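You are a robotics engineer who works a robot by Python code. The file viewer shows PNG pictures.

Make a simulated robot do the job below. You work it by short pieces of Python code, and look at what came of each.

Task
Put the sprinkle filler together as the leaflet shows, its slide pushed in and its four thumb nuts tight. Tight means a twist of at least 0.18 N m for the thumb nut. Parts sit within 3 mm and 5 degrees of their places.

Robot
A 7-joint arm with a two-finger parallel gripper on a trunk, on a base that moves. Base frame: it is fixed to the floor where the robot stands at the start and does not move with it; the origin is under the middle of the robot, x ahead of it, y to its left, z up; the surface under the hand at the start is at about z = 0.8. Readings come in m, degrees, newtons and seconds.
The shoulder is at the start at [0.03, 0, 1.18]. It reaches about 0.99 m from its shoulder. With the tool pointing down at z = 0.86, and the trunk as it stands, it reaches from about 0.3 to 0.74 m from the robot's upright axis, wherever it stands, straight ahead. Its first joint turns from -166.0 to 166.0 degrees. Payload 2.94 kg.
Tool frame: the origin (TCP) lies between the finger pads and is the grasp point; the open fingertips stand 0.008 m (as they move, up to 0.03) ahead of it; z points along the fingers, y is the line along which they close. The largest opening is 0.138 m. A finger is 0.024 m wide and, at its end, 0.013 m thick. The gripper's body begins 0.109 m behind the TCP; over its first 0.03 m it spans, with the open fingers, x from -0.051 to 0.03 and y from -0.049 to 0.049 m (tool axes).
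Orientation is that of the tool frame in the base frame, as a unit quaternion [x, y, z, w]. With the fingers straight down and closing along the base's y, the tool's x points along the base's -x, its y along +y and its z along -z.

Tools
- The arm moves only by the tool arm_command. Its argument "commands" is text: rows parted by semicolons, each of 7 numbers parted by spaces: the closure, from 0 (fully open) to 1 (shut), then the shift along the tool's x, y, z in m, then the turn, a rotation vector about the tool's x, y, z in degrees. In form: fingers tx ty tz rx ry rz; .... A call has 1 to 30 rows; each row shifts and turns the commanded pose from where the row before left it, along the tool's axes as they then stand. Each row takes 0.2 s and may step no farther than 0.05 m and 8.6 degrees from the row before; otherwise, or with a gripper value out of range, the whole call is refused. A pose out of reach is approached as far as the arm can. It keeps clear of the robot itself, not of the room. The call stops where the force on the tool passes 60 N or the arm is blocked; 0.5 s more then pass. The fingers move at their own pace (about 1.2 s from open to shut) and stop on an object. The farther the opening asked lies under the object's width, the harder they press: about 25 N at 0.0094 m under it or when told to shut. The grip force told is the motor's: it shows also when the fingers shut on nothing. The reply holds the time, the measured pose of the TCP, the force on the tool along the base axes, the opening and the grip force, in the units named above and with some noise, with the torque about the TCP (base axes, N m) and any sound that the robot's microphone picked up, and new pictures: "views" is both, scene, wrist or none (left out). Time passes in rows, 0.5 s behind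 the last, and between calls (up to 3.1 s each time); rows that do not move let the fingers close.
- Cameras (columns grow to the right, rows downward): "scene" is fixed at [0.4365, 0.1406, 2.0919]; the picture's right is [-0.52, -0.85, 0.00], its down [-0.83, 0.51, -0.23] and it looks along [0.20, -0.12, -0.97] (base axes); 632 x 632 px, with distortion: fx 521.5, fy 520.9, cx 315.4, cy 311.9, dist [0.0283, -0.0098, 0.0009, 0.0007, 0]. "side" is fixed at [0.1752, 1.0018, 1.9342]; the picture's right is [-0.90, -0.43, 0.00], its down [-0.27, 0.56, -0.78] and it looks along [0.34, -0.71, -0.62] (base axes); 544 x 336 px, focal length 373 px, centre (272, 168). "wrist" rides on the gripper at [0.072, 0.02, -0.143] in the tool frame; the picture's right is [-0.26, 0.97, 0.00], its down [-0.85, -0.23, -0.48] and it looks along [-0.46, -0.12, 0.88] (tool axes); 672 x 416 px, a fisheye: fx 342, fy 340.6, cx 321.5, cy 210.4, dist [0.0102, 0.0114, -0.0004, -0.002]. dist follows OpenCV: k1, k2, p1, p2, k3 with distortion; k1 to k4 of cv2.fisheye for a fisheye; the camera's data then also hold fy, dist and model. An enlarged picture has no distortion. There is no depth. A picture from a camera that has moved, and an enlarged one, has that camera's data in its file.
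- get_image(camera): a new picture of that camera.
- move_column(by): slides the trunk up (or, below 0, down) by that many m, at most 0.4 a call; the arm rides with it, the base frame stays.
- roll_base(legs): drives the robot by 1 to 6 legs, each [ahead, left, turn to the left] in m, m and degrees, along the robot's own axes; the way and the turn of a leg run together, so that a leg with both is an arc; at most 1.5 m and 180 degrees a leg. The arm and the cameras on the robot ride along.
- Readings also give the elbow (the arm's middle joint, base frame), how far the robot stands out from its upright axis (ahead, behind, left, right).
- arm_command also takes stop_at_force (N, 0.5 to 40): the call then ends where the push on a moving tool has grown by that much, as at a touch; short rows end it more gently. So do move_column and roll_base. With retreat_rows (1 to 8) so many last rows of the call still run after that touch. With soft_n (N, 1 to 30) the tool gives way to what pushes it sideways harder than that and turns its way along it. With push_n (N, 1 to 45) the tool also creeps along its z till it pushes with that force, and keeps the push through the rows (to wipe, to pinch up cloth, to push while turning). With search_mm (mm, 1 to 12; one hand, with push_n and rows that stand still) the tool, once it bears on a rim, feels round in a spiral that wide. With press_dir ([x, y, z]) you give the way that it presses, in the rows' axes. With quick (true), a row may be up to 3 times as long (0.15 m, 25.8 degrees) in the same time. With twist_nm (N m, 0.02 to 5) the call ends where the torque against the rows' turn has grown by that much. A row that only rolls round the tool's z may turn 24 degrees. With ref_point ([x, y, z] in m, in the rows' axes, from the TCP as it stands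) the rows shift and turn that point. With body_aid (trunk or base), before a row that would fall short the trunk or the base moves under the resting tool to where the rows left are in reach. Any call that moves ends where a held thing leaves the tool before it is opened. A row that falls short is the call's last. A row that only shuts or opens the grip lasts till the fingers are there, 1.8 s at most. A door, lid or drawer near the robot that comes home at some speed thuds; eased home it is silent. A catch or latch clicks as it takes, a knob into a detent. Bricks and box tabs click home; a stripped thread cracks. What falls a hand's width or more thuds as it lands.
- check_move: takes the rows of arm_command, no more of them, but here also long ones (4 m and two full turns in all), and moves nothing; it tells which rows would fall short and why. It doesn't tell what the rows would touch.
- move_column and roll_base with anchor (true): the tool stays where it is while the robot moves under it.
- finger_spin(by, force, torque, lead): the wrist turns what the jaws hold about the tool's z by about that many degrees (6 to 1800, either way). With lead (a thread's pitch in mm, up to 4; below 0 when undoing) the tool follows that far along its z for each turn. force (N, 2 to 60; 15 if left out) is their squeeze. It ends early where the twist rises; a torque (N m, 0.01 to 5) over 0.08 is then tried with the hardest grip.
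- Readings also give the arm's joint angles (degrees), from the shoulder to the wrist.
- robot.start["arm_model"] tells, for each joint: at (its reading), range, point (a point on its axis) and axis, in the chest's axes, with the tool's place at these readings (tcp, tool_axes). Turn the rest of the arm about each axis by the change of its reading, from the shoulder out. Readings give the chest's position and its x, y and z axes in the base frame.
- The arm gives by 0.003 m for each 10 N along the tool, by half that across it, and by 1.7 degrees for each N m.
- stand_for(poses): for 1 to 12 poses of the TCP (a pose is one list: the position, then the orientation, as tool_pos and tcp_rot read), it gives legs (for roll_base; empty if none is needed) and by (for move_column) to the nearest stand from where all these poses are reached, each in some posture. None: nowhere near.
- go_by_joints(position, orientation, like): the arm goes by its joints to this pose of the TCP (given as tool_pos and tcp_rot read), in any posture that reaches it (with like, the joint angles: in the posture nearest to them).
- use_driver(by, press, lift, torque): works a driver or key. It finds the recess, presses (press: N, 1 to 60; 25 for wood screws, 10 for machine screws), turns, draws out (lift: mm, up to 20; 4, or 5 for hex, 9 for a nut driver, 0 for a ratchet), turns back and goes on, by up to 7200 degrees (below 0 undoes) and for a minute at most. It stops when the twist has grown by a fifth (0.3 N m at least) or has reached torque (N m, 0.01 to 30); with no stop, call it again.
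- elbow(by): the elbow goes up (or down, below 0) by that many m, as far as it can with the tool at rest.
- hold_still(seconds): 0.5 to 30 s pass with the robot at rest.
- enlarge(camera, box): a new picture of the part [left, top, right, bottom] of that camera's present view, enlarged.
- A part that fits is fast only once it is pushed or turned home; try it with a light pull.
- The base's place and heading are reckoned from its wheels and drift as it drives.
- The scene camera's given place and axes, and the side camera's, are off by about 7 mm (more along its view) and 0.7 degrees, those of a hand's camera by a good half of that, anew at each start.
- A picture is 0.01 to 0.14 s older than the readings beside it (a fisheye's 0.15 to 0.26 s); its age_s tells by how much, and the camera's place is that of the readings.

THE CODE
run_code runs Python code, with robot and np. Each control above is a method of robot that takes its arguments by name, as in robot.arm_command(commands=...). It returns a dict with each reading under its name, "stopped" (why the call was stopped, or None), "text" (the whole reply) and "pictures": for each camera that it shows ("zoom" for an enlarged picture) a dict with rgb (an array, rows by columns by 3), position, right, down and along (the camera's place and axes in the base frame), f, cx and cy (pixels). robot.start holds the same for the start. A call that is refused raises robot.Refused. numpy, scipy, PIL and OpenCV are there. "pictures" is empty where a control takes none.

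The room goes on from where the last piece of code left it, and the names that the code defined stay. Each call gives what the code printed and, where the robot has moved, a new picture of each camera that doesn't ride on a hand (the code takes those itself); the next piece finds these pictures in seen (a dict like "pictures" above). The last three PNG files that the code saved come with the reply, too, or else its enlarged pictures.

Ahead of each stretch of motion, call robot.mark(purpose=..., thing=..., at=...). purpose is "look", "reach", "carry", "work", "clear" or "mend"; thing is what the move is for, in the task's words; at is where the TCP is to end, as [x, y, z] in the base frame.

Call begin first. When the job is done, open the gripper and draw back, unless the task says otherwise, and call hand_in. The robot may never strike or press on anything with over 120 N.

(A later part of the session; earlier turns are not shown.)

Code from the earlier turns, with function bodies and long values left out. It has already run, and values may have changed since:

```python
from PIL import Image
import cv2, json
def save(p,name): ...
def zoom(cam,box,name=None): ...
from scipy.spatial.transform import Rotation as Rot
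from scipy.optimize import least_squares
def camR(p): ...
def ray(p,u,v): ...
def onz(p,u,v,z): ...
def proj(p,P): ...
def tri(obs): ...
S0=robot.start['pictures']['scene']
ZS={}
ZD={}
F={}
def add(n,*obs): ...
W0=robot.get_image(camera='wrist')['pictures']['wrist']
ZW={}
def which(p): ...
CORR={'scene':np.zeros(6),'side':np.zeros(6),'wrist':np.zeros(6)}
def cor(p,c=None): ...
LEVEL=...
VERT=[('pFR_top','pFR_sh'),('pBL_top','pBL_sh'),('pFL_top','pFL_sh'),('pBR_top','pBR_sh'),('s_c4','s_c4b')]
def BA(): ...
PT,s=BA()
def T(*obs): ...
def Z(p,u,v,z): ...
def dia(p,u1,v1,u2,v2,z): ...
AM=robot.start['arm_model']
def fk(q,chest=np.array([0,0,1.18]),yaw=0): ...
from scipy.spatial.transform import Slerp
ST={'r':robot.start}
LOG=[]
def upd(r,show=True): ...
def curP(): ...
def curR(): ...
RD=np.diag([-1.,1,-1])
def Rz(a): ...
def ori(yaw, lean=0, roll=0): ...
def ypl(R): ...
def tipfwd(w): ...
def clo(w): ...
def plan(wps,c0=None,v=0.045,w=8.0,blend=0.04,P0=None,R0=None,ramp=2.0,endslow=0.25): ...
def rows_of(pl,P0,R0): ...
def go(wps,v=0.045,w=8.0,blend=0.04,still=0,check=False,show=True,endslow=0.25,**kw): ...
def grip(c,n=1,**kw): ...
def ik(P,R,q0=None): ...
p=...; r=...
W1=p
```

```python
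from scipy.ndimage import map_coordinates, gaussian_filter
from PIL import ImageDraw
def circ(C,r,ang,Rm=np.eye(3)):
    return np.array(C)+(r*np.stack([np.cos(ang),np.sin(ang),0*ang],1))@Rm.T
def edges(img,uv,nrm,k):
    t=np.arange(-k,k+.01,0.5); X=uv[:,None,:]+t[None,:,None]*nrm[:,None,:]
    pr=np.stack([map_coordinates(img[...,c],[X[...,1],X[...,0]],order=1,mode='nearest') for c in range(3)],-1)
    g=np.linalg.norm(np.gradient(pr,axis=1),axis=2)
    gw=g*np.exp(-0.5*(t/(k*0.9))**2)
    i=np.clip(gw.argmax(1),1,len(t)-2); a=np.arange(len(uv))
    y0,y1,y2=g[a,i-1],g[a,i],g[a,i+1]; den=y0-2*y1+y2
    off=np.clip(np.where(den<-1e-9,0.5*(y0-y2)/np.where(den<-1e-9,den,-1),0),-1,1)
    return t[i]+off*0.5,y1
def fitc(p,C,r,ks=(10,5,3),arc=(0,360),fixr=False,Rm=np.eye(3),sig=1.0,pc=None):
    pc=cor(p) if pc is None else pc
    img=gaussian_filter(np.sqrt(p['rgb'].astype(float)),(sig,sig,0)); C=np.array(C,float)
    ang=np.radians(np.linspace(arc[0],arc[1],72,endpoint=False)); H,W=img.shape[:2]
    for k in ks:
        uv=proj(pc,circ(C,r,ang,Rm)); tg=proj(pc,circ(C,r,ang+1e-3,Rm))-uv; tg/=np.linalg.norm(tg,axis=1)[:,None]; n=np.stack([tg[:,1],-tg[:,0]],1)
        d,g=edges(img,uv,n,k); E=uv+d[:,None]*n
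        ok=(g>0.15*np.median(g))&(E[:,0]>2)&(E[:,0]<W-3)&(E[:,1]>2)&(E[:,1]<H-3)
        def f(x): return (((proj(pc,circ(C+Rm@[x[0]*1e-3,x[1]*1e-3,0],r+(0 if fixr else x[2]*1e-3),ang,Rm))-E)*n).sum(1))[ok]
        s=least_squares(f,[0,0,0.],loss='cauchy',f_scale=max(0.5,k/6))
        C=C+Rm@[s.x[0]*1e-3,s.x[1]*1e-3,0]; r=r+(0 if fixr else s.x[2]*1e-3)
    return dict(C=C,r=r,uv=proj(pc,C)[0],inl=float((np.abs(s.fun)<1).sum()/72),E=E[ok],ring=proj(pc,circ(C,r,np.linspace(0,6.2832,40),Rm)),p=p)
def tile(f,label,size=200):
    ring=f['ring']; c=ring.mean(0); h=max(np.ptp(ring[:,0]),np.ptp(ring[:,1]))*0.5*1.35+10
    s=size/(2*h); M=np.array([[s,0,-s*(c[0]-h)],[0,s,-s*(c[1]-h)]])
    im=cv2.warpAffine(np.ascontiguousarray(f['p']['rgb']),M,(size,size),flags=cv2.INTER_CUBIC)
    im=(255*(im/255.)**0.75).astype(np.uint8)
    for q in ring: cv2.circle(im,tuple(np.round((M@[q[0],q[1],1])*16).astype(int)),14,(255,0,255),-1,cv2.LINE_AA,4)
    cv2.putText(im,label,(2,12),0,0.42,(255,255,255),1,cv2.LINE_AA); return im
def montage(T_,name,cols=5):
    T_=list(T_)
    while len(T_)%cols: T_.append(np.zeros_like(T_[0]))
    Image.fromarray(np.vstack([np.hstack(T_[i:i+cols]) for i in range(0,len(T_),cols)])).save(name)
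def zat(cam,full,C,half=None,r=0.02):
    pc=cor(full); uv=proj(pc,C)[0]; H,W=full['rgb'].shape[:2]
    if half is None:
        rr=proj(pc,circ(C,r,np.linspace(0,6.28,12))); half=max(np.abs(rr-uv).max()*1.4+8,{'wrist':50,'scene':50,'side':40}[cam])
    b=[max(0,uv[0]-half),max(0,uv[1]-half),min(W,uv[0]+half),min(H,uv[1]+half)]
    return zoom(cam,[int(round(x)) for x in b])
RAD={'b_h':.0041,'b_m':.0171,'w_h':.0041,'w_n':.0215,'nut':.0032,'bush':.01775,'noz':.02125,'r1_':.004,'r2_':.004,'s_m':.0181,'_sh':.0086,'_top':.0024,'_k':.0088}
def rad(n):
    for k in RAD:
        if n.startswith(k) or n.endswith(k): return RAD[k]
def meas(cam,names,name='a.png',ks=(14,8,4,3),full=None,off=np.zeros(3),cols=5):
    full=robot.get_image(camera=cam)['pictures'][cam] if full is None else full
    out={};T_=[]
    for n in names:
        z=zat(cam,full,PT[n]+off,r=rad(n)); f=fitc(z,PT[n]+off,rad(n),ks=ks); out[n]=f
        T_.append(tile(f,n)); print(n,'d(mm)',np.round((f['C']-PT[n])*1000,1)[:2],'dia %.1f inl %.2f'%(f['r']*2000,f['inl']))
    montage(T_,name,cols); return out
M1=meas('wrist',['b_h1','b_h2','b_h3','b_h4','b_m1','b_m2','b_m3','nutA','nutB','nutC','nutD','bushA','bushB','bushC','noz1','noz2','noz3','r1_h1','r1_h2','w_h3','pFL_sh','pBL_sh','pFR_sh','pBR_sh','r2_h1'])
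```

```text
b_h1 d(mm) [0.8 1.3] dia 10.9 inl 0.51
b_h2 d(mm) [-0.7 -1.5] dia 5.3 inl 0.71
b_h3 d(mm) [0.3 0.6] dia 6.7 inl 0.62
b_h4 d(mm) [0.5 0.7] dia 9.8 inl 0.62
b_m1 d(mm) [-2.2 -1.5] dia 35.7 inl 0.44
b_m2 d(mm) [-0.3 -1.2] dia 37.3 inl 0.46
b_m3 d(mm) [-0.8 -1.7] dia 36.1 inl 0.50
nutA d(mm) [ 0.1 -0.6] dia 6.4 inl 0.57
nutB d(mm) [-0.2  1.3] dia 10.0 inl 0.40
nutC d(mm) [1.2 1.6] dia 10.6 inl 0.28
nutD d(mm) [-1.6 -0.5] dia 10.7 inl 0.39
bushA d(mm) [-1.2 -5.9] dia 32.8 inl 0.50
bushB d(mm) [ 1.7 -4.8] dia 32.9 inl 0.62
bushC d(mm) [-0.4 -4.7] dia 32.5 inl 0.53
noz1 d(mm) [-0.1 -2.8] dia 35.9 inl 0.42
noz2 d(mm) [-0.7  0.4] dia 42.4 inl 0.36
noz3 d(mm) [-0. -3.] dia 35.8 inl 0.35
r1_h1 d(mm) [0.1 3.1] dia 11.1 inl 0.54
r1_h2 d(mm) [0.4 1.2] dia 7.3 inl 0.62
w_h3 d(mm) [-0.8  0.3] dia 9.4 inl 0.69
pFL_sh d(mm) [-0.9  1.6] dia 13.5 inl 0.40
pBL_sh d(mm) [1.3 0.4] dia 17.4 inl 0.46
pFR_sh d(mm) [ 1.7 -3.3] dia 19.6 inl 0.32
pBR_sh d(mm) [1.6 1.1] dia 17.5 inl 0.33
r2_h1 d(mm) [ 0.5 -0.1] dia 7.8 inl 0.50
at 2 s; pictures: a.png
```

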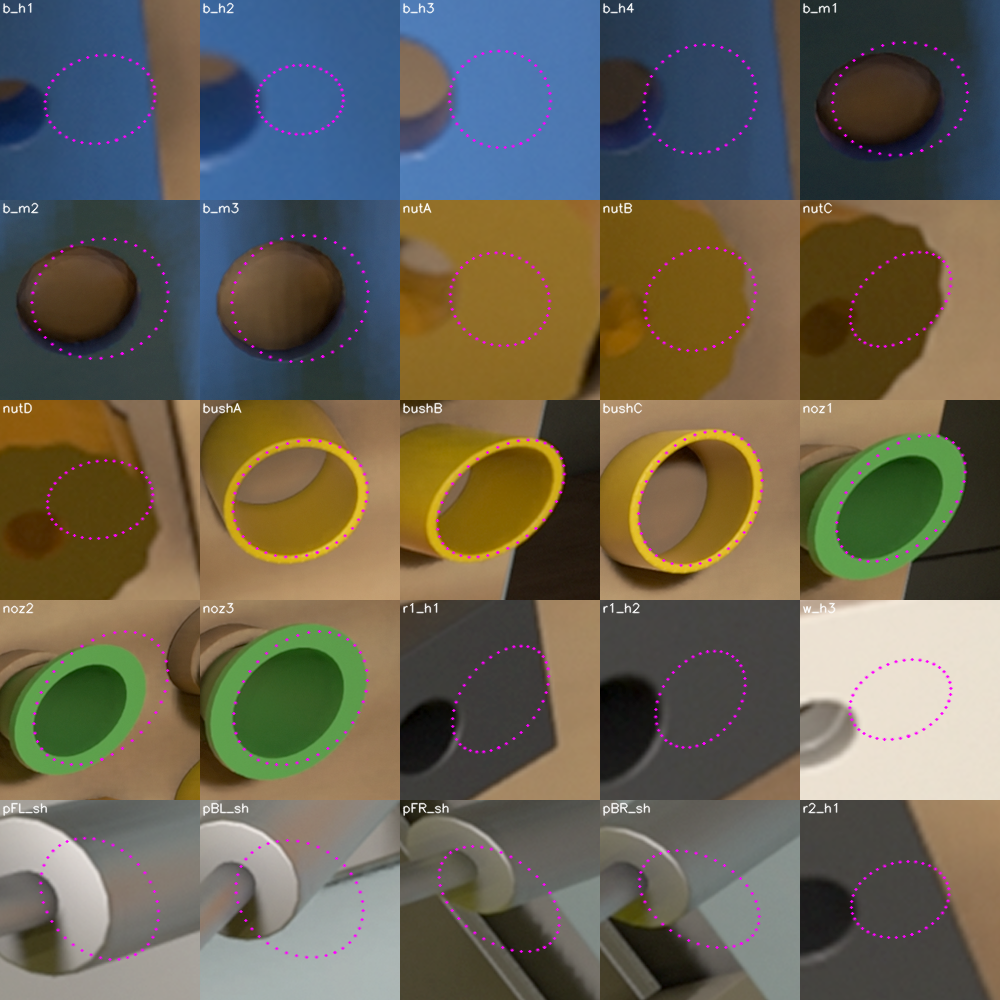

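```python
def coarse(p,C,r,rng=0.006,arc=(0,360),Rm=np.eye(3),pc=None,step=None):
    pc=cor(p) if pc is None else pc
    img=gaussian_filter(np.sqrt(p['rgb'].astype(float)),(1.5,1.5,0))
    gy,gx=np.gradient(img,axis=(0,1))
    ang=np.radians(np.linspace(arc[0],arc[1],48,endpoint=False))
    uv=proj(pc,circ(C,r,ang,Rm)); tg=proj(pc,circ(C,r,ang+1e-3,Rm))-uv; tg/=np.linalg.norm(tg,axis=1)[:,None]; n=np.stack([tg[:,1],-tg[:,0]],1)
    step=step or 0.0003
    g=np.arange(-rng,rng+1e-9,step); D=np.array([[a,b,0] for a in g for b in g])@Rm.T
    U=proj(pc,(circ(C,r,ang,Rm)[None]+D[:,None]).reshape(-1,3)).reshape(len(D),-1,2)
    sc=0
    for c in range(3):
        sc=sc+(map_coordinates(gx[...,c],[U[...,1],U[...,0]],order=1)*n[:,0]+map_coordinates(gy[...,c],[U[...,1],U[...,0]],order=1)*n[:,1])**2
    sc=(sc**0.2).sum(1); return np.array(C)+D[sc.argmax()]
def findc(p,C,r,rng=0.004,**kw):
    C1=coarse(p,C,r,rng,arc=kw.get('arc',(0,360)),Rm=kw.get('Rm',np.eye(3)),pc=kw.get('pc')) if rng>0 else C
    return fitc(p,C1,r,ks=kw.pop('ks',(4,3,2.5)),**kw)
def meas(cam,names,name='a.png',rng=0.004,full=None,off=np.zeros(3),cols=5):
    full=robot.get_image(camera=cam)['pictures'][cam] if full is None else full
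    out={};T_=[]
    for n in names:
        z=zat(cam,full,PT[n]+off,r=rad(n)+rng); f=findc(z,PT[n]+off,rad(n),rng); out[n]=f
        T_.append(tile(f,n)); print(n,'d(mm)',np.round((f['C']-PT[n])*1000,1)[:2],'dia %.1f inl %.2f'%(f['r']*2000,f['inl']))
    montage(T_,name,cols); return out
M1=meas('wrist',['b_h1','b_h2','b_h3','b_h4','b_m1','b_m2','b_m3','nutA','nutB','nutC','nutD','bushA','bushB','bushC','noz1','noz2','noz3','r1_h1','r1_h2','w_h3','pFL_sh','pBL_sh','pFR_sh','pBR_sh','r2_h1','pFL_top','pBL_top','pFR_top','pBR_top','r2_h2'],off=np.array([0.002,-0.008,0]))
MS=meas('scene',['pFL_sh','pBL_sh','pFR_sh','pBR_sh','pFL_top','pBL_top','pFR_top','pBR_top','w_h1','w_h2','w_h3','w_n2','noz1','noz2','noz3','bushA','bushB','bushC','s_m1','s_m2'],name='b.png',rng=0.002)
```

```text
b_h1 d(mm) [-1.6 -7.7] dia 8.0 inl 1.00
b_h2 d(mm) [-2.8 -7.5] dia 8.0 inl 1.00
b_h3 d(mm) [-2.6 -5.8] dia 8.1 inl 1.00
b_h4 d(mm) [-1.9 -6.1] dia 8.2 inl 0.89
b_m1 d(mm) [-1.8 -7.3] dia 34.3 inl 0.89
b_m2 d(mm) [-1.9 -6.8] dia 34.2 inl 0.71
b_m3 d(mm) [-2.1 -6.5] dia 34.3 inl 0.94
nutA d(mm) [-3.1 -5.7] dia 6.7 inl 0.99
nutB d(mm) [-0.8 -6.2] dia 5.7 inl 0.65
nutC d(mm) [ 1.1 -6.3] dia 6.5 inl 1.00
nutD d(mm) [ 0.4 -8. ] dia 6.1 inl 0.93
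bushA d(mm) [-1.2 -7.1] dia 35.0 inl 1.00
bushB d(mm) [ 1.5 -6.3] dia 35.2 inl 0.97
bushC d(mm) [-0.1 -6. ] dia 34.9 inl 0.96
noz1 d(mm) [ 1.3 -5.9] dia 42.1 inl 0.96
noz2 d(mm) [ 0.5 -6.1] dia 42.0 inl 0.94
noz3 d(mm) [-0.2 -6.4] dia 41.9 inl 0.96
r1_h1 d(mm) [ 0.5 -5.9] dia 7.9 inl 1.00
r1_h2 d(mm) [-0.1 -6. ] dia 8.0 inl 1.00
w_h3 d(mm) [-0.  -8.1] dia 8.0 inl 1.00
pFL_sh d(mm) [ 0.6 -9. ] dia 17.1 inl 0.60
pBL_sh d(mm) [  0.2 -10.2] dia 17.7 inl 0.62
pFR_sh d(mm) [ 4.9 -7.7] dia 16.1 inl 0.33
pBR_sh d(mm) [ 5.6 -8.5] dia 15.9 inl 0.47
r2_h1 d(mm) [-1.  -7.7] dia 8.0 inl 1.00
pFL_top d(mm) [-1.1 -4.2] dia 4.7 inl 0.50
pBL_top d(mm) [-2.1 -3.8] dia 5.2 inl 0.57
pFR_top d(mm) [-2.6 -4. ] dia 5.0 inl 0.58
pBR_top d(mm) [-1.  -5.3] dia 5.0 inl 0.64
r2_h2 d(mm) [ 0.3 -8.2] dia 7.9 inl 1.00
pFL_sh d(mm) [-0.2 -0.4] dia 17.6 inl 0.83
pBL_sh d(mm) [-0.6 -0.2] dia 17.6 inl 0.82
pFR_sh d(mm) [0.1 0.1] dia 17.7 inl 0.75
pBR_sh d(mm) [-0.1 -0.2] dia 17.8 inl 0.81
pFL_top d(mm) [-0.5 -0.3] dia 4.8 inl 0.85
pBL_top d(mm) [-0.9 -0.2] dia 4.7 inl 0.75
pFR_top d(mm) [ 0.6 -0.3] dia 4.6 inl 0.76
pBR_top d(mm) [ 0.4 -0.7] dia 4.7 inl 0.85
w_h1 d(mm) [0.2 0.1] dia 8.0 inl 1.00
w_h2 d(mm) [ 0.2 -0. ] dia 8.0 inl 0.99
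w_h3 d(mm) [0.2 0.1] dia 8.0 inl 1.00
w_n2 d(mm) [0.1 0.1] dia 43.4 inl 1.00
noz1 d(mm) [0.2 0.1] dia 42.0 inl 0.93
noz2 d(mm) [-0.   0.1] dia 42.0 inl 0.94
noz3 d(mm) [0.1 0.1] dia 42.0 inl 1.00
bushA d(mm) [0.4 0.2] dia 35.0 inl 1.00
bushB d(mm) [0.2 0.2] dia 34.8 inl 1.00
bushC d(mm) [0.5 0.2] dia 34.9 inl 1.00
s_m1 d(mm) [0.1 0.1] dia 36.3 inl 1.00
s_m2 d(mm) [0.1 0.1] dia 36.3 inl 0.99
at 2 s; pictures: a.png, b.png
```

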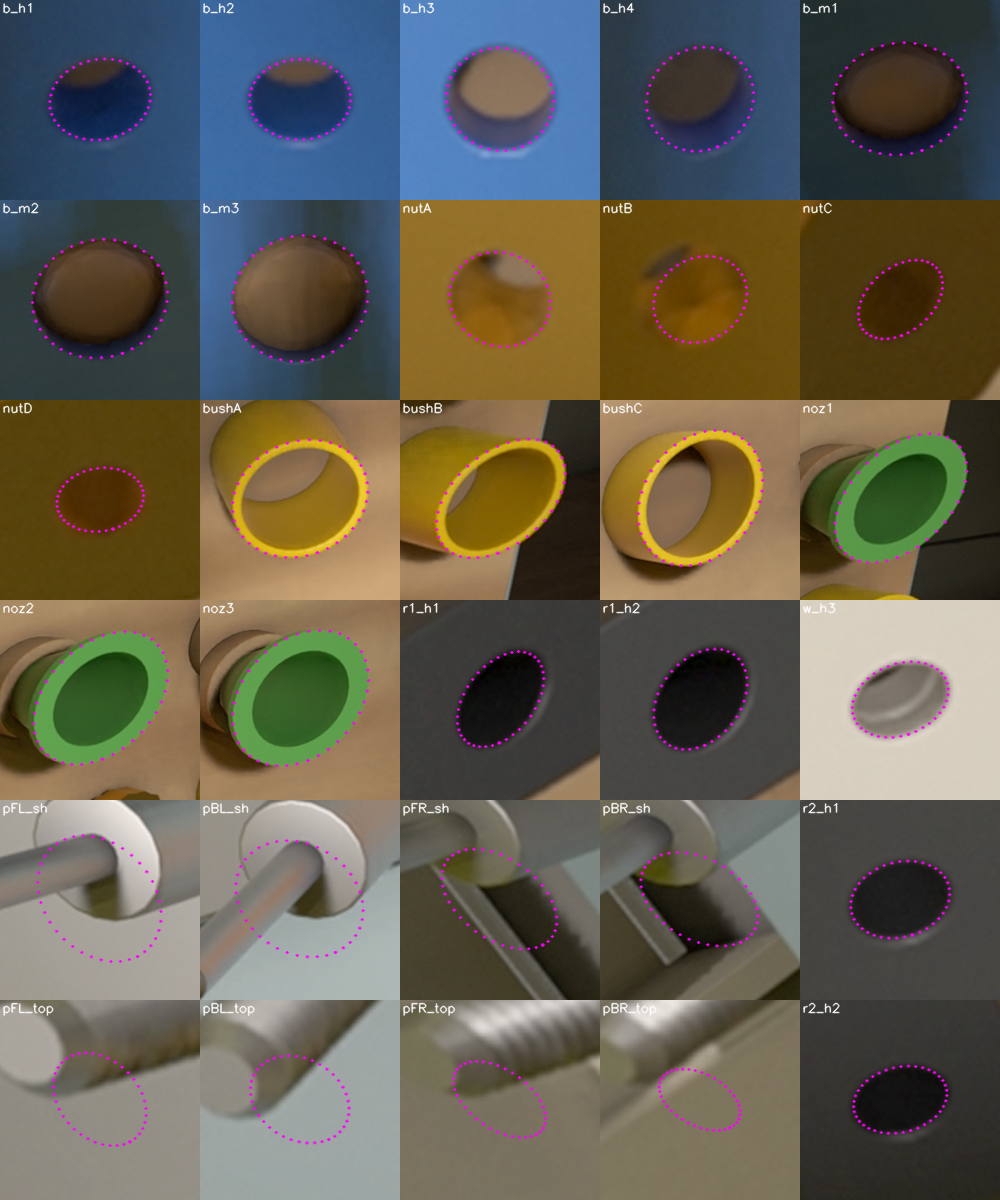

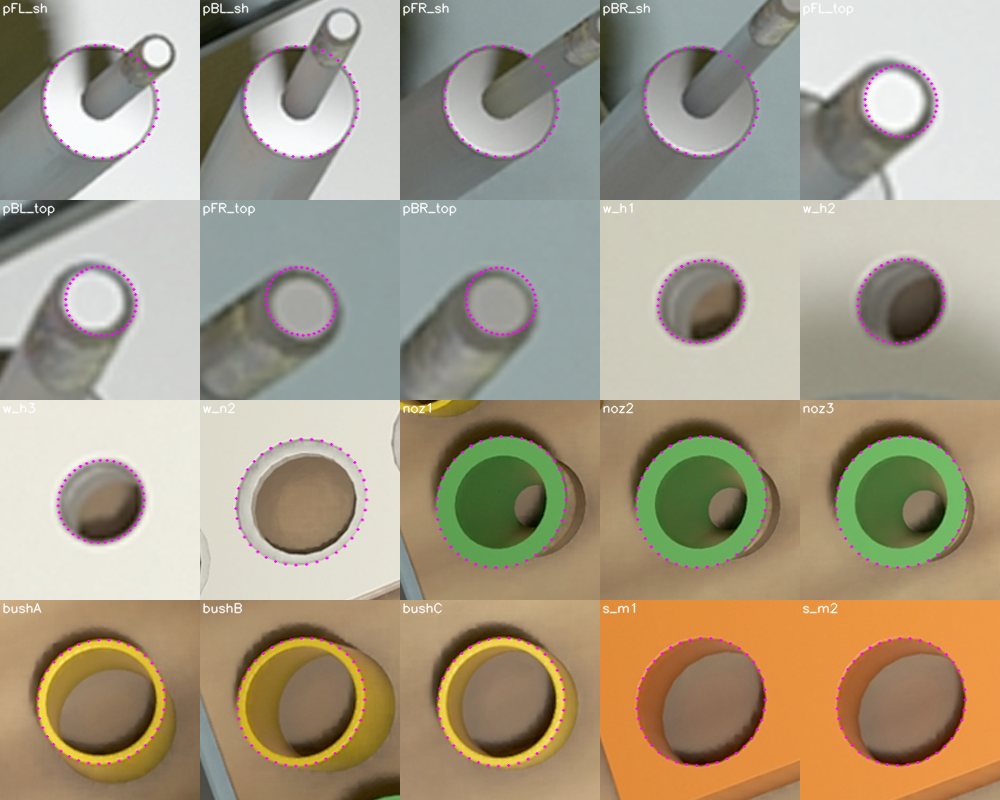

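```python
posts=['pFL_sh','pBL_sh','pFR_sh','pBR_sh','pFL_top','pBL_top','pFR_top','pBR_top']
M1b=meas('wrist',posts,off=np.array([-0.005,-0.005,0]),rng=0.003,cols=4)
for M in (M1,M1b,MS):
    for n,f in M.items():
        if M is M1 and (n in posts or n=='nutB'): continue
        if M is MS: F[n]=[o for o in F[n] if which(o[0])!='scene']
        add(n,(f['p'],*f['uv']))
def shotkey(p):
    w=which(p)
    return w if w!='wrist' else tuple(np.round(np.r_[p['position'],p['right'],p['along']],4))
K0=shotkey(W0)
SHOT={}; DRIFT=np.zeros(3); DIST=[]; FIXZ=[]
def orth(p):
    u,s,vt=np.linalg.svd(camR(p)); return u@vt
def cor(p,c=None):
    w=which(p); c=CORR[w] if c is None else c
    q=dict(p); R=orth(p); pos=np.array(p['position'])+R.T@c[:3]; R=Rot.from_rotvec(c[3:]).as_matrix().T@R
    k=shotkey(p)
    if w=='wrist' and k in SHOT:
        s=SHOT[k]; pos=pos+s[:3]; R=R@Rot.from_rotvec(s[3:]).as_matrix().T
    if w!='wrist' or k==K0:
        D=Rz(np.degrees(DRIFT[2])); pos=D@pos+[DRIFT[0],DRIFT[1],0]; R=R@D.T
    q['position']=pos; q['right'],q['down'],q['along']=R
    return q
def BA(verbose=True):
    global DRIFT
    names=list(F); idx={n:i for i,n in enumerate(names)}
    X0=np.array([PT[n] if n in PT else tri([(cor(p),u,v) for p,u,v in F[n]])[0] for n in names])
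    keys=[];O=[];base={}
    for n in names:
        for p,u,v in F[n]:
            k=shotkey(p)
            if k not in base: base[k]=(np.array(p['position']),orth(p),which(p)); keys.append(k)
            d=camR(p)@ray(p,u,v); d/=np.linalg.norm(d); e1=np.cross(d,[0,1,0]); e1/=np.linalg.norm(e1); e2=np.cross(d,e1)
            wt={'scene':2500,'side':1500,'wrist':1200}[which(p)]
            O.append((keys.index(k),idx[n],e1*wt,e2*wt,n))
    oi=np.array([o[0] for o in O]);oj=np.array([o[1] for o in O]);E1=np.array([o[2] for o in O]);E2=np.array([o[3] for o in O])
    wk=[k for k in keys if base[k][2]=='wrist']; nS=len(wk); o0=21+6*nS
    Pk=np.array([base[k][0] for k in keys]);Rk=np.array([base[k][1] for k in keys])
    ci=np.array([{'scene':0,'side':1,'wrist':2}[base[k][2]] for k in keys]); si=np.array([wk.index(k) if k in wk else nS for k in keys]); dm=np.array([base[k][2]!='wrist' or k==K0 for k in keys])
    LV=[[idx[n] for n in L if n in idx] for L in LEVEL]
    def res(x):
        C=x[:18].reshape(3,6)[ci]; S=np.vstack([x[21:o0].reshape(-1,6),np.zeros(6)])[si]; X=x[o0:].reshape(-1,3)
        pos=Pk+np.einsum('kji,kj->ki',Rk,C[:,:3])+S[:,:3]
        R=np.transpose(Rot.from_rotvec(C[:,3:]).as_matrix(),(0,2,1))@Rk@np.transpose(Rot.from_rotvec(S[:,3:]).as_matrix(),(0,2,1))
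        D=Rz(np.degrees(x[20])); pos[dm]=pos[dm]@D.T+[x[18],x[19],0]; R[dm]=R[dm]@D.T
        c=np.einsum('oij,oj->oi',R[oi],X[oj]-pos[oi]); c/=np.linalg.norm(c,axis=1)[:,None]
        r=[(c*E1).sum(1),(c*E2).sum(1)]
        r+=[x[:18]/np.repeat([.005,.009,.005,.009,.0025,.0045],3),x[18:21]/[.02,.02,.02],(x[21:o0].reshape(-1,6)/np.repeat([.0004,.0008],3)).ravel()]
        for L in LV: z=X[L,2]; r.append((z-z.mean())/0.0002)
        for a,b in VERT: r.append((X[idx[a],:2]-X[idx[b],:2])/0.0002)
        for (a,b),(c_,d_) in DIST: r.append([(np.linalg.norm(X[idx[a]]-X[idx[b]])-np.linalg.norm(X[idx[c_]]-X[idx[d_]]))/0.0002])
        for a,z,sg in FIXZ: r.append([(X[idx[a],2]-z)/sg])
        return np.concatenate(r)
    x0=np.r_[CORR['scene'],CORR['side'],CORR['wrist'],DRIFT,np.ravel([SHOT.get(k,np.zeros(6)) for k in wk]),X0.ravel()]
    s=least_squares(res,x0,x_scale='jac',max_nfev=8)
    s=least_squares(res,s.x,loss='soft_l1',x_scale='jac',max_nfev=20); x=s.x
    CORR['scene'],CORR['side'],CORR['wrist']=x[:6],x[6:12],x[12:18]; DRIFT=x[18:21]
    for i,k in enumerate(wk): SHOT[k]=x[21+6*i:27+6*i]
    for n,i in idx.items(): PT[n]=x[o0+3*i:o0+3*i+3]
    cov=np.linalg.pinv(s.jac.T@s.jac); sd=np.sqrt(np.diag(cov)); no=len(O); e=np.hypot(s.fun[:no],s.fun[no:2*no])
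    if verbose:
        print('wrist corr',CORR['wrist'],'sd',sd[12:18],'drift',DRIFT,'rms',np.sqrt(np.mean(e**2)))
        print('shots',[np.round(SHOT[k]*1000,1).tolist() for k in wk[-4:]])
        print('worst',[(O[i][4],int(O[i][0]),round(float(e[i]),1)) for i in np.argsort(-e)[:6]])
    return {n:sd[o0+3*i:o0+3*i+3] for n,i in idx.items()}
DIST+=[(('pFL_sh','pFR_sh'),('w_h2','w_h3')),(('pBL_sh','pBR_sh'),('b_h1','b_h4')),(('pFL_sh','pBL_sh'),('w_h1','w_h2')),(('pFR_sh','pBR_sh'),('b_h1','b_h2')),(('pFL_sh','pBR_sh'),('pFR_sh','pBL_sh'))]
SD=BA()
for n in posts+['w_h1','w_h2','w_h3','w_n2','w_n3','b_h1','b_h3','nutA','noz1','s_c4b','s_c4','r1_h1']: print(n,PT[n],SD[n])
```

```text
pFL_sh d(mm) [-4.3 -5.6] dia 17.6 inl 0.76
pBL_sh d(mm) [-4.5 -6.4] dia 17.7 inl 0.65
pFR_sh d(mm) [-5.7 -4.2] dia 18.0 inl 0.69
pBR_sh d(mm) [-5.7 -5.8] dia 18.1 inl 0.78
pFL_top d(mm) [-4.9 -5.9] dia 4.0 inl 1.00
pBL_top d(mm) [-5.  -6.1] dia 5.9 inl 0.88
pFR_top d(mm) [-5.4 -2.3] dia 5.3 inl 0.64
pBR_top d(mm) [-6.3 -1.2] dia 4.8 inl 0.62
wrist corr [-0.      0.0011 -0.     -0.0033 -0.0048 -0.0022] sd [0.0023 0.0025 0.0024 0.0018 0.0025 0.0034] drift [-0.0039 -0.0023 -0.0078] rms 0.7708682943586973
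shots [[0.0, 0.0, -0.1, -1.2, 0.7, 0.0], [0.0, -0.0, 0.1, 0.9, -0.6, -0.0]]
worst [('pBR_top', 2, 7.2), ('pFR_top', 2, 2.4), ('nutD', 3, 2.2), ('pFL_top', 2, 2.1), ('bushC', 3, 1.3), ('pBR_top', 1, 1.3)]
pFL_sh [ 0.4636 -0.1009  0.9046] [0.0029 0.0029 0.0033]
pBL_sh [ 0.5597 -0.1104  0.9046] [0.0029 0.0029 0.0033]
pFR_sh [ 0.4442 -0.2951  0.9047] [0.0033 0.0034 0.0033]
pBR_sh [ 0.5404 -0.3047  0.9047] [0.0033 0.0034 0.0033]
pFL_top [ 0.4636 -0.1009  0.9615] [0.0029 0.0029 0.0032]
pBL_top [ 0.5597 -0.1104  0.9614] [0.0029 0.0029 0.0032]
pFR_top [ 0.4443 -0.2951  0.9613] [0.0033 0.0034 0.0032]
pBR_top [ 0.5404 -0.3047  0.9613] [0.0033 0.0034 0.0032]
w_h1 [1.0162 0.3835 0.8269] [0.0036 0.0032 0.0037]
w_h2 [0.9207 0.3983 0.8268] [0.0033 0.003  0.0037]
w_h3 [0.8913 0.2054 0.8269] [0.0032 0.0029 0.0037]
w_n2 [0.9296 0.2981 0.8269] [0.0033 0.003  0.0037]
w_n3 [0.921  0.2435 0.8269] [0.0033 0.003  0.0037]
b_h1 [0.8375 0.0559 0.8147] [0.0031 0.0029 0.0036]
b_h3 [0.6257 0.0043 0.8147] [0.0028 0.0027 0.0036]
nutA [ 0.6204 -0.0486  0.8188] [0.0029 0.0029 0.0036]
noz1 [0.679  0.4281 0.8448] [0.0028 0.0026 0.0035]
s_c4b [0.7364 0.3523 0.8073] [0.0029 0.0026 0.0039]
s_c4 [0.7364 0.3523 0.8341] [0.0029 0.0026 0.0036]
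r1_h1 [0.5831 0.4138 0.8353] [0.0027 0.0026 0.0035]
at 2 s; pictures: a.png
```

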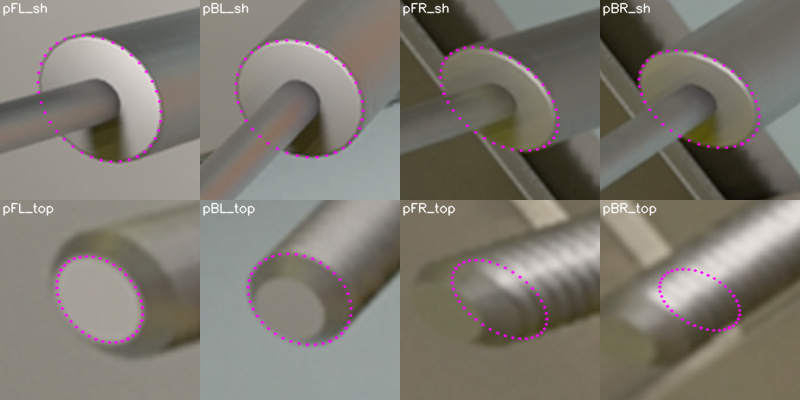

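```python
for n in ['pBL_top','pFR_top','pBR_top']: F[n]=[o for o in F[n] if shotkey(o[0])!=shotkey(W1)]
SD=BA()
def draw(p,pts,name,labels=None,scale=1):
    im=np.ascontiguousarray(p['rgb']).copy(); uv=proj(cor(p),pts)
    for i,q in enumerate(uv):
        cv2.circle(im,tuple(np.round(q*16).astype(int)),32,(255,0,255),-1,cv2.LINE_AA,4)
        if labels: cv2.putText(im,labels[i],(int(q[0])+3,int(q[1])-3),0,0.35,(255,255,0),1,cv2.LINE_AA)
    Image.fromarray(im).save(name)
P,R=curP(),curR()
g=[[0,y,z] for y in (0,0.069,0.082,0.1,-0.069,-0.082,-0.1) for z in (0.008,-0.03,-0.06,-0.109)]+[[0.072,0.02,-0.143],[0,0,-0.272]]
pts=np.array(g)@R.T+P
z1=zoom('scene',[250,280,390,420]); draw(z1,pts,'a.png')
z2=zoom('side',[240,105,350,190]); draw(z2,pts,'b.png')
z3=zoom('side',[235,70,375,195]); save(z3,'c.png')
```

```text
wrist corr [ 0.0001  0.0009 -0.     -0.0028 -0.0034 -0.0019] sd [0.0023 0.0024 0.0024 0.0017 0.0023 0.0033] drift [-0.0036 -0.0018 -0.0077] rms 0.46009498675461763
shots [[0.0, 0.0, -0.2, -0.5, 0.4, 0.0], [0.0, -0.0, 0.2, 0.4, -0.4, -0.0]]
worst [('nutD', 3, 2.2), ('bushC', 3, 1.4), ('lidA_k', 1, 1.3), ('lidA_k', 0, 1.1), ('b_c1', 0, 1.1), ('pFR_top', 1, 1.0)]
at 2 s; pictures: a.png, b.png, c.png
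```

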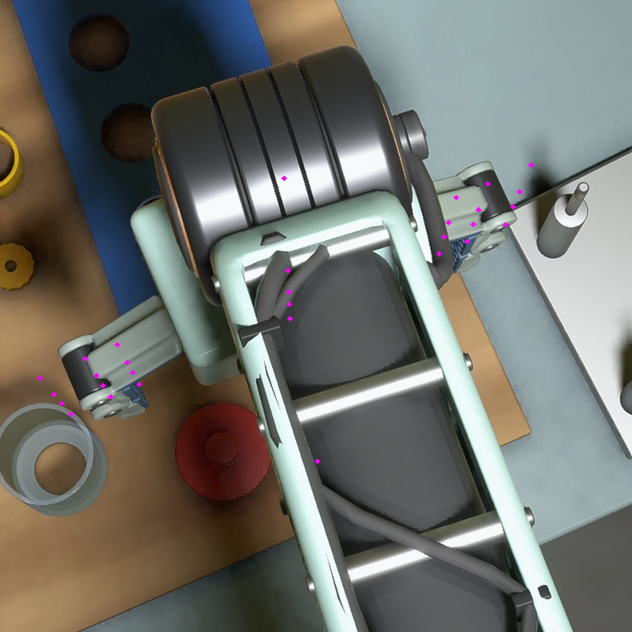

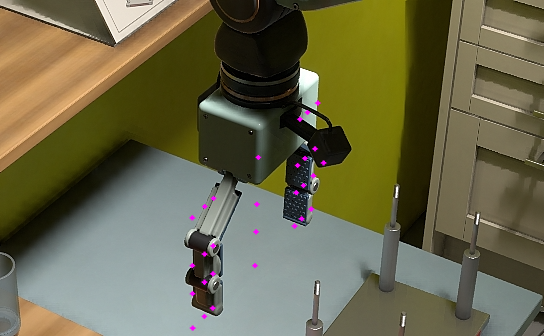

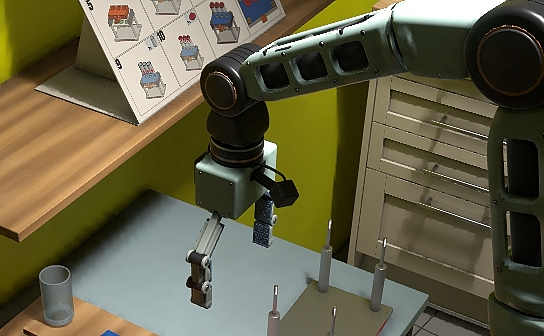

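```python
SH0=T((ZS['g'],229,555),(ZD['h'],319,254))[0]; SH1=Z(S0,600,98,SH0[2]); print(SH0,SH1)
sy=(SH0-SH1); sy[2]=0; sy/=np.linalg.norm(sy); sx=np.array([sy[1],-sy[0],0])
def shelfd(X):
    X=np.atleast_2d(X)-SH0; a=X@sx; b=X@sy; z=X[:,2]
    d=np.stack([np.maximum(-a,0),np.maximum(b,0),np.maximum(np.maximum(z,-0.02-z),0)],1)
    return np.linalg.norm(d,axis=1)
def clear(pl):
    q=None; out=[]
    for p,r,c in pl:
        q,J,e=ik(p,r,q); w=J[5]; el=J[3]
        d1=shelfd([w+(el-w)*t for t in np.linspace(0,1,15)]).min()-0.055
        body=np.array([[x,y,z] for x in (-.051,0,.03) for y in (-.049,0,.049) for z in (-.109,-.145,-.18)]+[[.095,.02,-.15],[.08,.02,-.18]])@r.T+p
        d2=min(shelfd(body).min(),shelfd([p-r[:,2]*t for t in np.linspace(.18,.272,5)]).min()-0.05)
        out.append((min(d1,d2),e,q))
    print('min shelf clearance',np.round([o[0] for o in out],3),'ik err',max(o[1] for o in out).round(2),'q end',np.round(out[-1][2]))
    return out
def yawof(a,b): d=PT[a]-PT[b]; return np.degrees(np.arctan2(-d[0],d[1]))
yw=yawof('w_h2','w_h3'); print('white yaw',yw,'base yaw',yawof('pFL_sh','pFR_sh'))
Rw=ori(yw,19)
def tcp_for(tip,R,w): return np.array(tip)-R[:,2]*tipfwd(w)
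hov=tcp_for(PT['w_n2']+[-0.01,0,0.05],Rw,0.097)
wps=[([0.70,0.325,1.04],ori(yw,10),clo(0.11)),(hov,Rw,clo(0.097))]
pl=go(wps,blend=0.1,check=True); o=clear(pl)
```

```text
[0.7875 0.2036 1.2017] [ 0.671  -0.6536  1.2017]
white yaw -8.68982220226324 base yaw -5.662357772646821
15 rows every row is in reach
min shelf clearance [0.149 0.139 0.127 0.116 0.105 0.094 0.082 0.075 0.07  0.064 0.068 0.062
 0.053 0.047 0.045] ik err 0.0 q end [-21.  66.   0.  54. -10.  43.  27.]
at 2 s; pictures: scene, side
```

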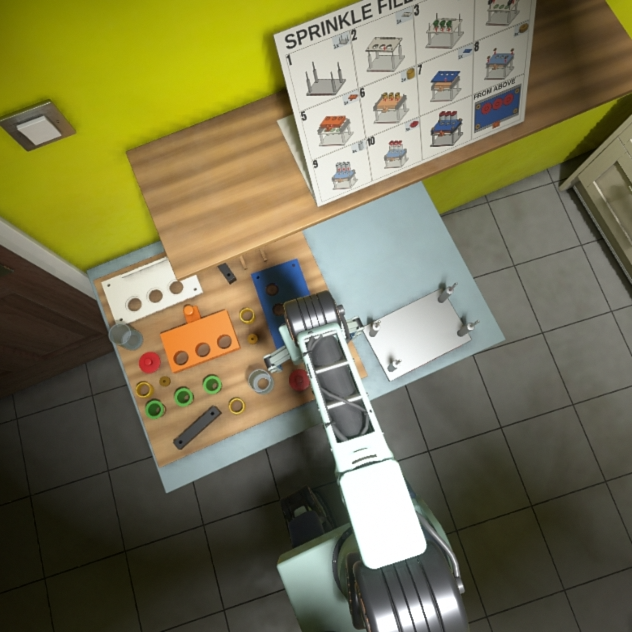

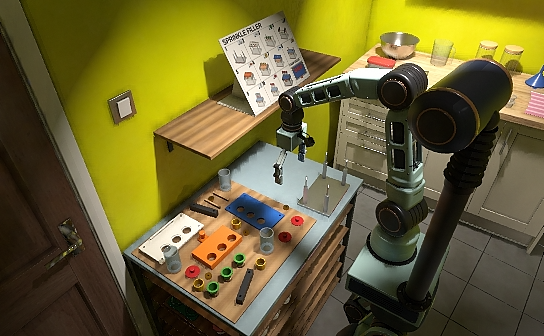

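```python
wps=[([0.70,0.325,1.05],ori(yw,10),clo(0.11)),([0.895,0.303,0.975],Rw,clo(0.097)),(hov,Rw,clo(0.097))]
robot.mark(purpose='reach',thing='white plate',at=list(hov))
r=go(wps,blend=0.08); print(hov)
W2=robot.get_image(camera='wrist')['pictures']['wrist']; save(W2,'a.png')
```

```text
t 6.0 pos [0.9132 0.302  0.8972] ypl [-8.86 19.05  0.09] F [0.7, -0.1, 0.3] T [-0.03, 0.0, 0.01] open 0.0969 gf 0.1 stop None
   q [-16.2, 66.1, 9.8, 53.8, -21.9, 44.2, 32.8] elbow [0.5154, 0.2281, 1.2938] chest [0.1468, 0.1798, 1.1806] {"joints allow a turn about the tool's z of": [160.0, -220.0]}
[0.9127 0.3003 0.8966]
at 6 s; pictures: scene, side, a.png
```

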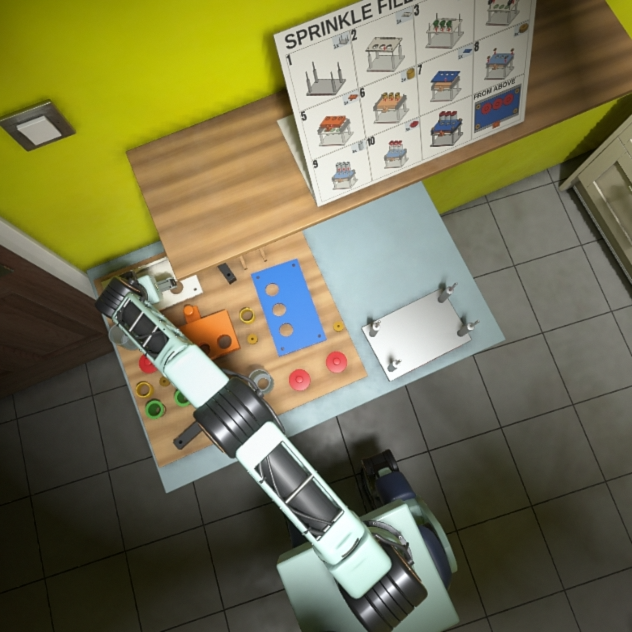

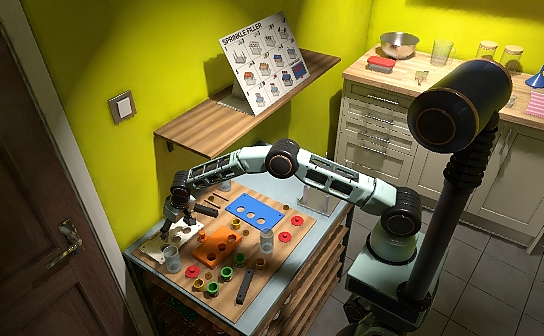

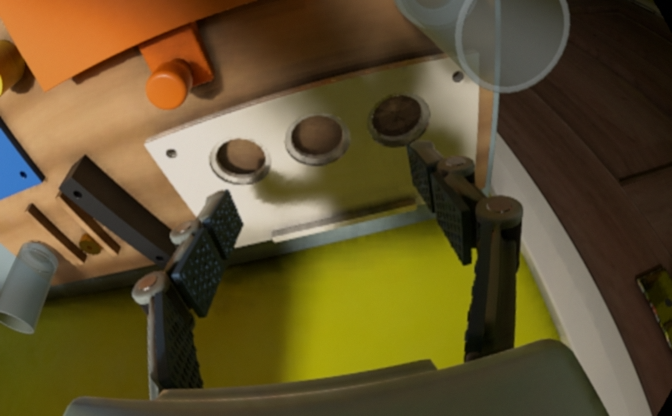

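```python
PT['w_n1']=2*PT['w_n2']-PT['w_n3']; RAD['w_n']=.0216
M2=meas('wrist',['w_h2','w_h3','w_n1','w_n2','w_n3','b_h1','r2_h1','r2_h2'],rng=0.005,cols=4)
zl=zoom('wrist',[130,160,290,320],'b.png'); zr=zoom('wrist',[380,115,540,275],'c.png')
```

```text
w_h2 d(mm) [-2.9 -1.7] dia 8.0 inl 0.89
w_h3 d(mm) [-2.6  1.9] dia 8.0 inl 1.00
w_n1 d(mm) [-3.  -0.8] dia 42.8 inl 0.54
w_n2 d(mm) [-2.8  0.5] dia 42.8 inl 0.53
w_n3 d(mm) [-2.6  1.3] dia 42.5 inl 0.76
b_h1 d(mm) [-1.5  4.3] dia 7.9 inl 1.00
r2_h1 d(mm) [-2.4  4. ] dia 7.9 inl 1.00
r2_h2 d(mm) [-4.3  3.8] dia 7.8 inl 0.97
at 6 s; pictures: a.png, b.png, c.png
```

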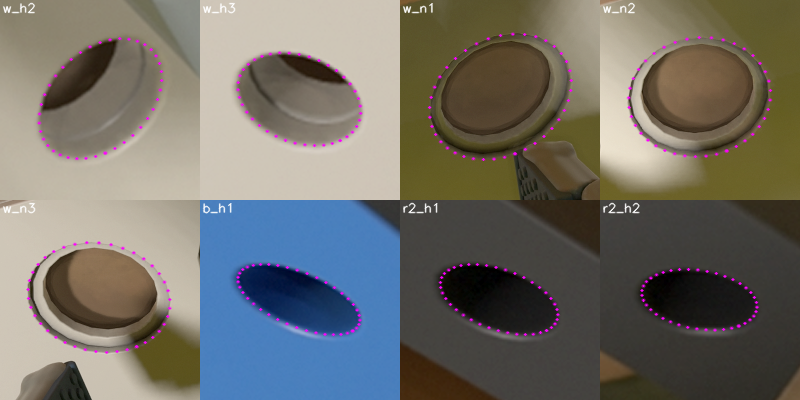

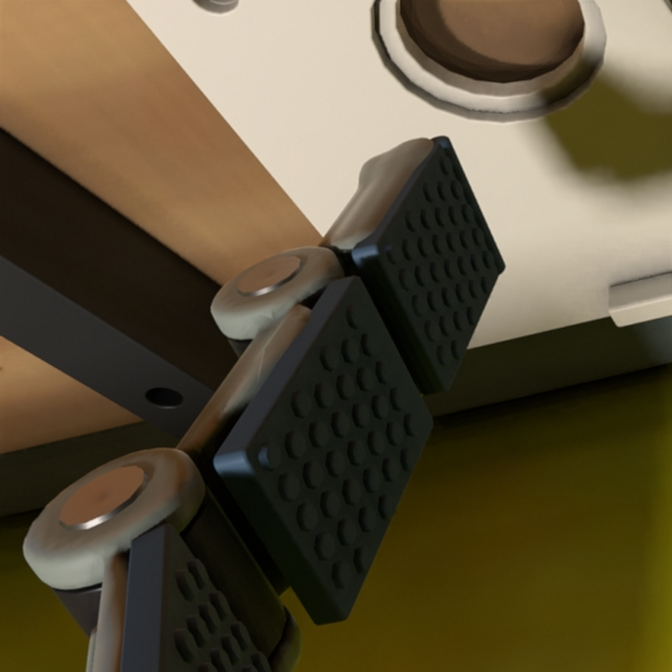

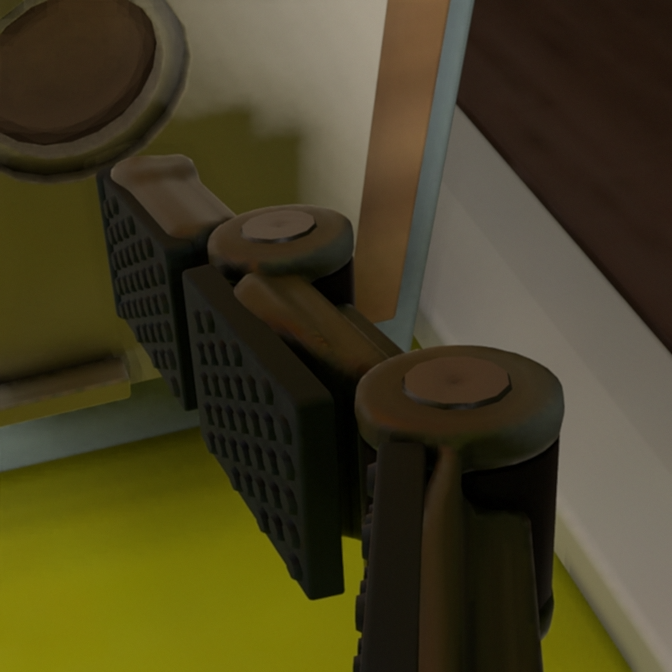

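```python
def addM(M,skip=()):
    for n,f in M.items():
        if n not in skip: add(n,(f['p'],*f['uv']))
addM(M2); LEVEL[1].append('w_n1'); DIST.append((('w_n1','w_n2'),('w_n2','w_n3')))
F['w_n1'].append((ZS['a'],225,340))
SD=BA()
for n in ['w_h1','w_h2','w_h3','w_n1','w_n2','w_n3','b_h1','s_c4b','pFL_sh','pFL_top']: print(n,PT[n],SD[n])
# tool pose from a wrist picture
CAMP=np.array([0.072,0.02,-0.143])
_R0=Rot.from_quat(robot.start['tcp_rot']).as_matrix()
zc=-CAMP+np.array([0,0,0.0]); 
print('cam axes in tool', orth(W0)@RD, orth(W1)@ori(-8.48), orth(W2)@curR())
print('cam pos in tool', RD.T@(W0['position']-np.array(robot.start['tool_pos'])), curR().T@(W2['position']-curP()))
def intool(p,u,v,ax,val,P=None,R=None):
    P=curP() if P is None else P; R=curR() if R is None else R
    pc=cor(p); o=R.T@(pc['position']-P); d=R.T@ray(pc,u,v); return o+d*(val-o[ax])/d[ax]
w=0.0969
print(intool(zl,446,138,1,-w/2),intool(zl,505,268,1,-w/2),intool(zr,98,177,1,w/2),intool(zr,117,310,1,w/2),tipfwd(w))
print(intool(zl,446,138,0,.012),intool(zl,505,268,0,-.012),intool(zr,98,177,0,.012),intool(zr,117,310,0,-.012))
print('joint caps',intool(zl,269,274,0,.014),intool(zr,278,225,0,.014),intool(zl,102,495,0,.014),intool(zr,457,380,0,.014))
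```

```text
wrist corr [ 0.0006  0.0031  0.0038 -0.0019 -0.0047 -0.0028] sd [0.0023 0.0032 0.0032 0.0015 0.0017 0.0024] drift [-0.0041 -0.0026 -0.0082] rms 0.47445094842621915
shots [[0.1, 0.2, 0.4, -0.1, -0.2, 0.3], [-0.1, -0.2, -0.6, -0.8, 0.7, -0.4], [-0.0, -0.0, 0.1, 0.5, -0.3, 0.1]]
worst [('nutD', 4, 2.3), ('bushC', 4, 1.3), ('lidA_k', 1, 1.2), ('lidA_k', 0, 1.2), ('b_c1', 0, 1.1), ('pFL_sh', 0, 1.1)]
w_h1 [1.0194 0.3833 0.823 ] [0.0028 0.0025 0.0043]
w_h2 [0.9239 0.3977 0.8229] [0.0028 0.0024 0.0043]
w_h3 [0.8943 0.2048 0.823 ] [0.0027 0.0024 0.0043]
w_n1 [0.9416 0.3523 0.823 ] [0.0028 0.0024 0.0043]
w_n2 [0.933  0.2977 0.823 ] [0.0027 0.0024 0.0043]
w_n3 [0.9244 0.2431 0.823 ] [0.0027 0.0024 0.0043]
b_h1 [0.8404 0.0553 0.8111] [0.0028 0.0025 0.0044]
s_c4b [0.7394 0.352  0.8037] [0.0028 0.0024 0.0046]
pFL_sh [ 0.4664 -0.1017  0.9015] [0.0032 0.0025 0.0044]
pFL_top [ 0.4664 -0.1017  0.9592] [0.0032 0.0025 0.0042]
cam axes in tool [[-0.2604  0.9655  0.0006]
 [-0.8492 -0.2287 -0.4759]
 [-0.4594 -0.1245  0.8795]] [[-0.2609  0.9654 -0.0006]
 [-0.8485 -0.2296 -0.4767]
 [-0.4603 -0.1239  0.8791]] [[-0.2623  0.965  -0.0005]
 [-0.8495 -0.2311 -0.4743]
 [-0.4578 -0.124   0.8804]]
cam pos in tool [ 0.072   0.0205 -0.1436] [ 0.0723  0.0195 -0.1421]
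[ 0.0089 -0.0485  0.0187] [-0.0142 -0.0485  0.0191] [0.0033 0.0485 0.0327] [-0.0206  0.0485  0.0339] 0.02054279374969606
[ 0.012  -0.0449  0.0103] [-0.012  -0.0467  0.0149] [0.012  0.0445 0.0092] [-0.012   0.0456  0.0168]
joint caps [ 0.014  -0.0564 -0.0238] [ 0.014   0.0567 -0.0238] [ 0.014  -0.0572 -0.0602] [ 0.014   0.0576 -0.0602]
at 6 s; pictures: none, as the robot has not moved
```

```python
zl2=zoom('wrist',[200,180,260,240],'a.png'); zr2=zoom('wrist',[392,132,452,192],'b.png')
for z_,nm in((zl2,'a.png'),(zr2,'b.png')):
    Image.fromarray((255*(z_['rgb']/255.)**0.5).astype(np.uint8)).save(nm)
```

```text
at 6 s; pictures: a.png, b.png
```

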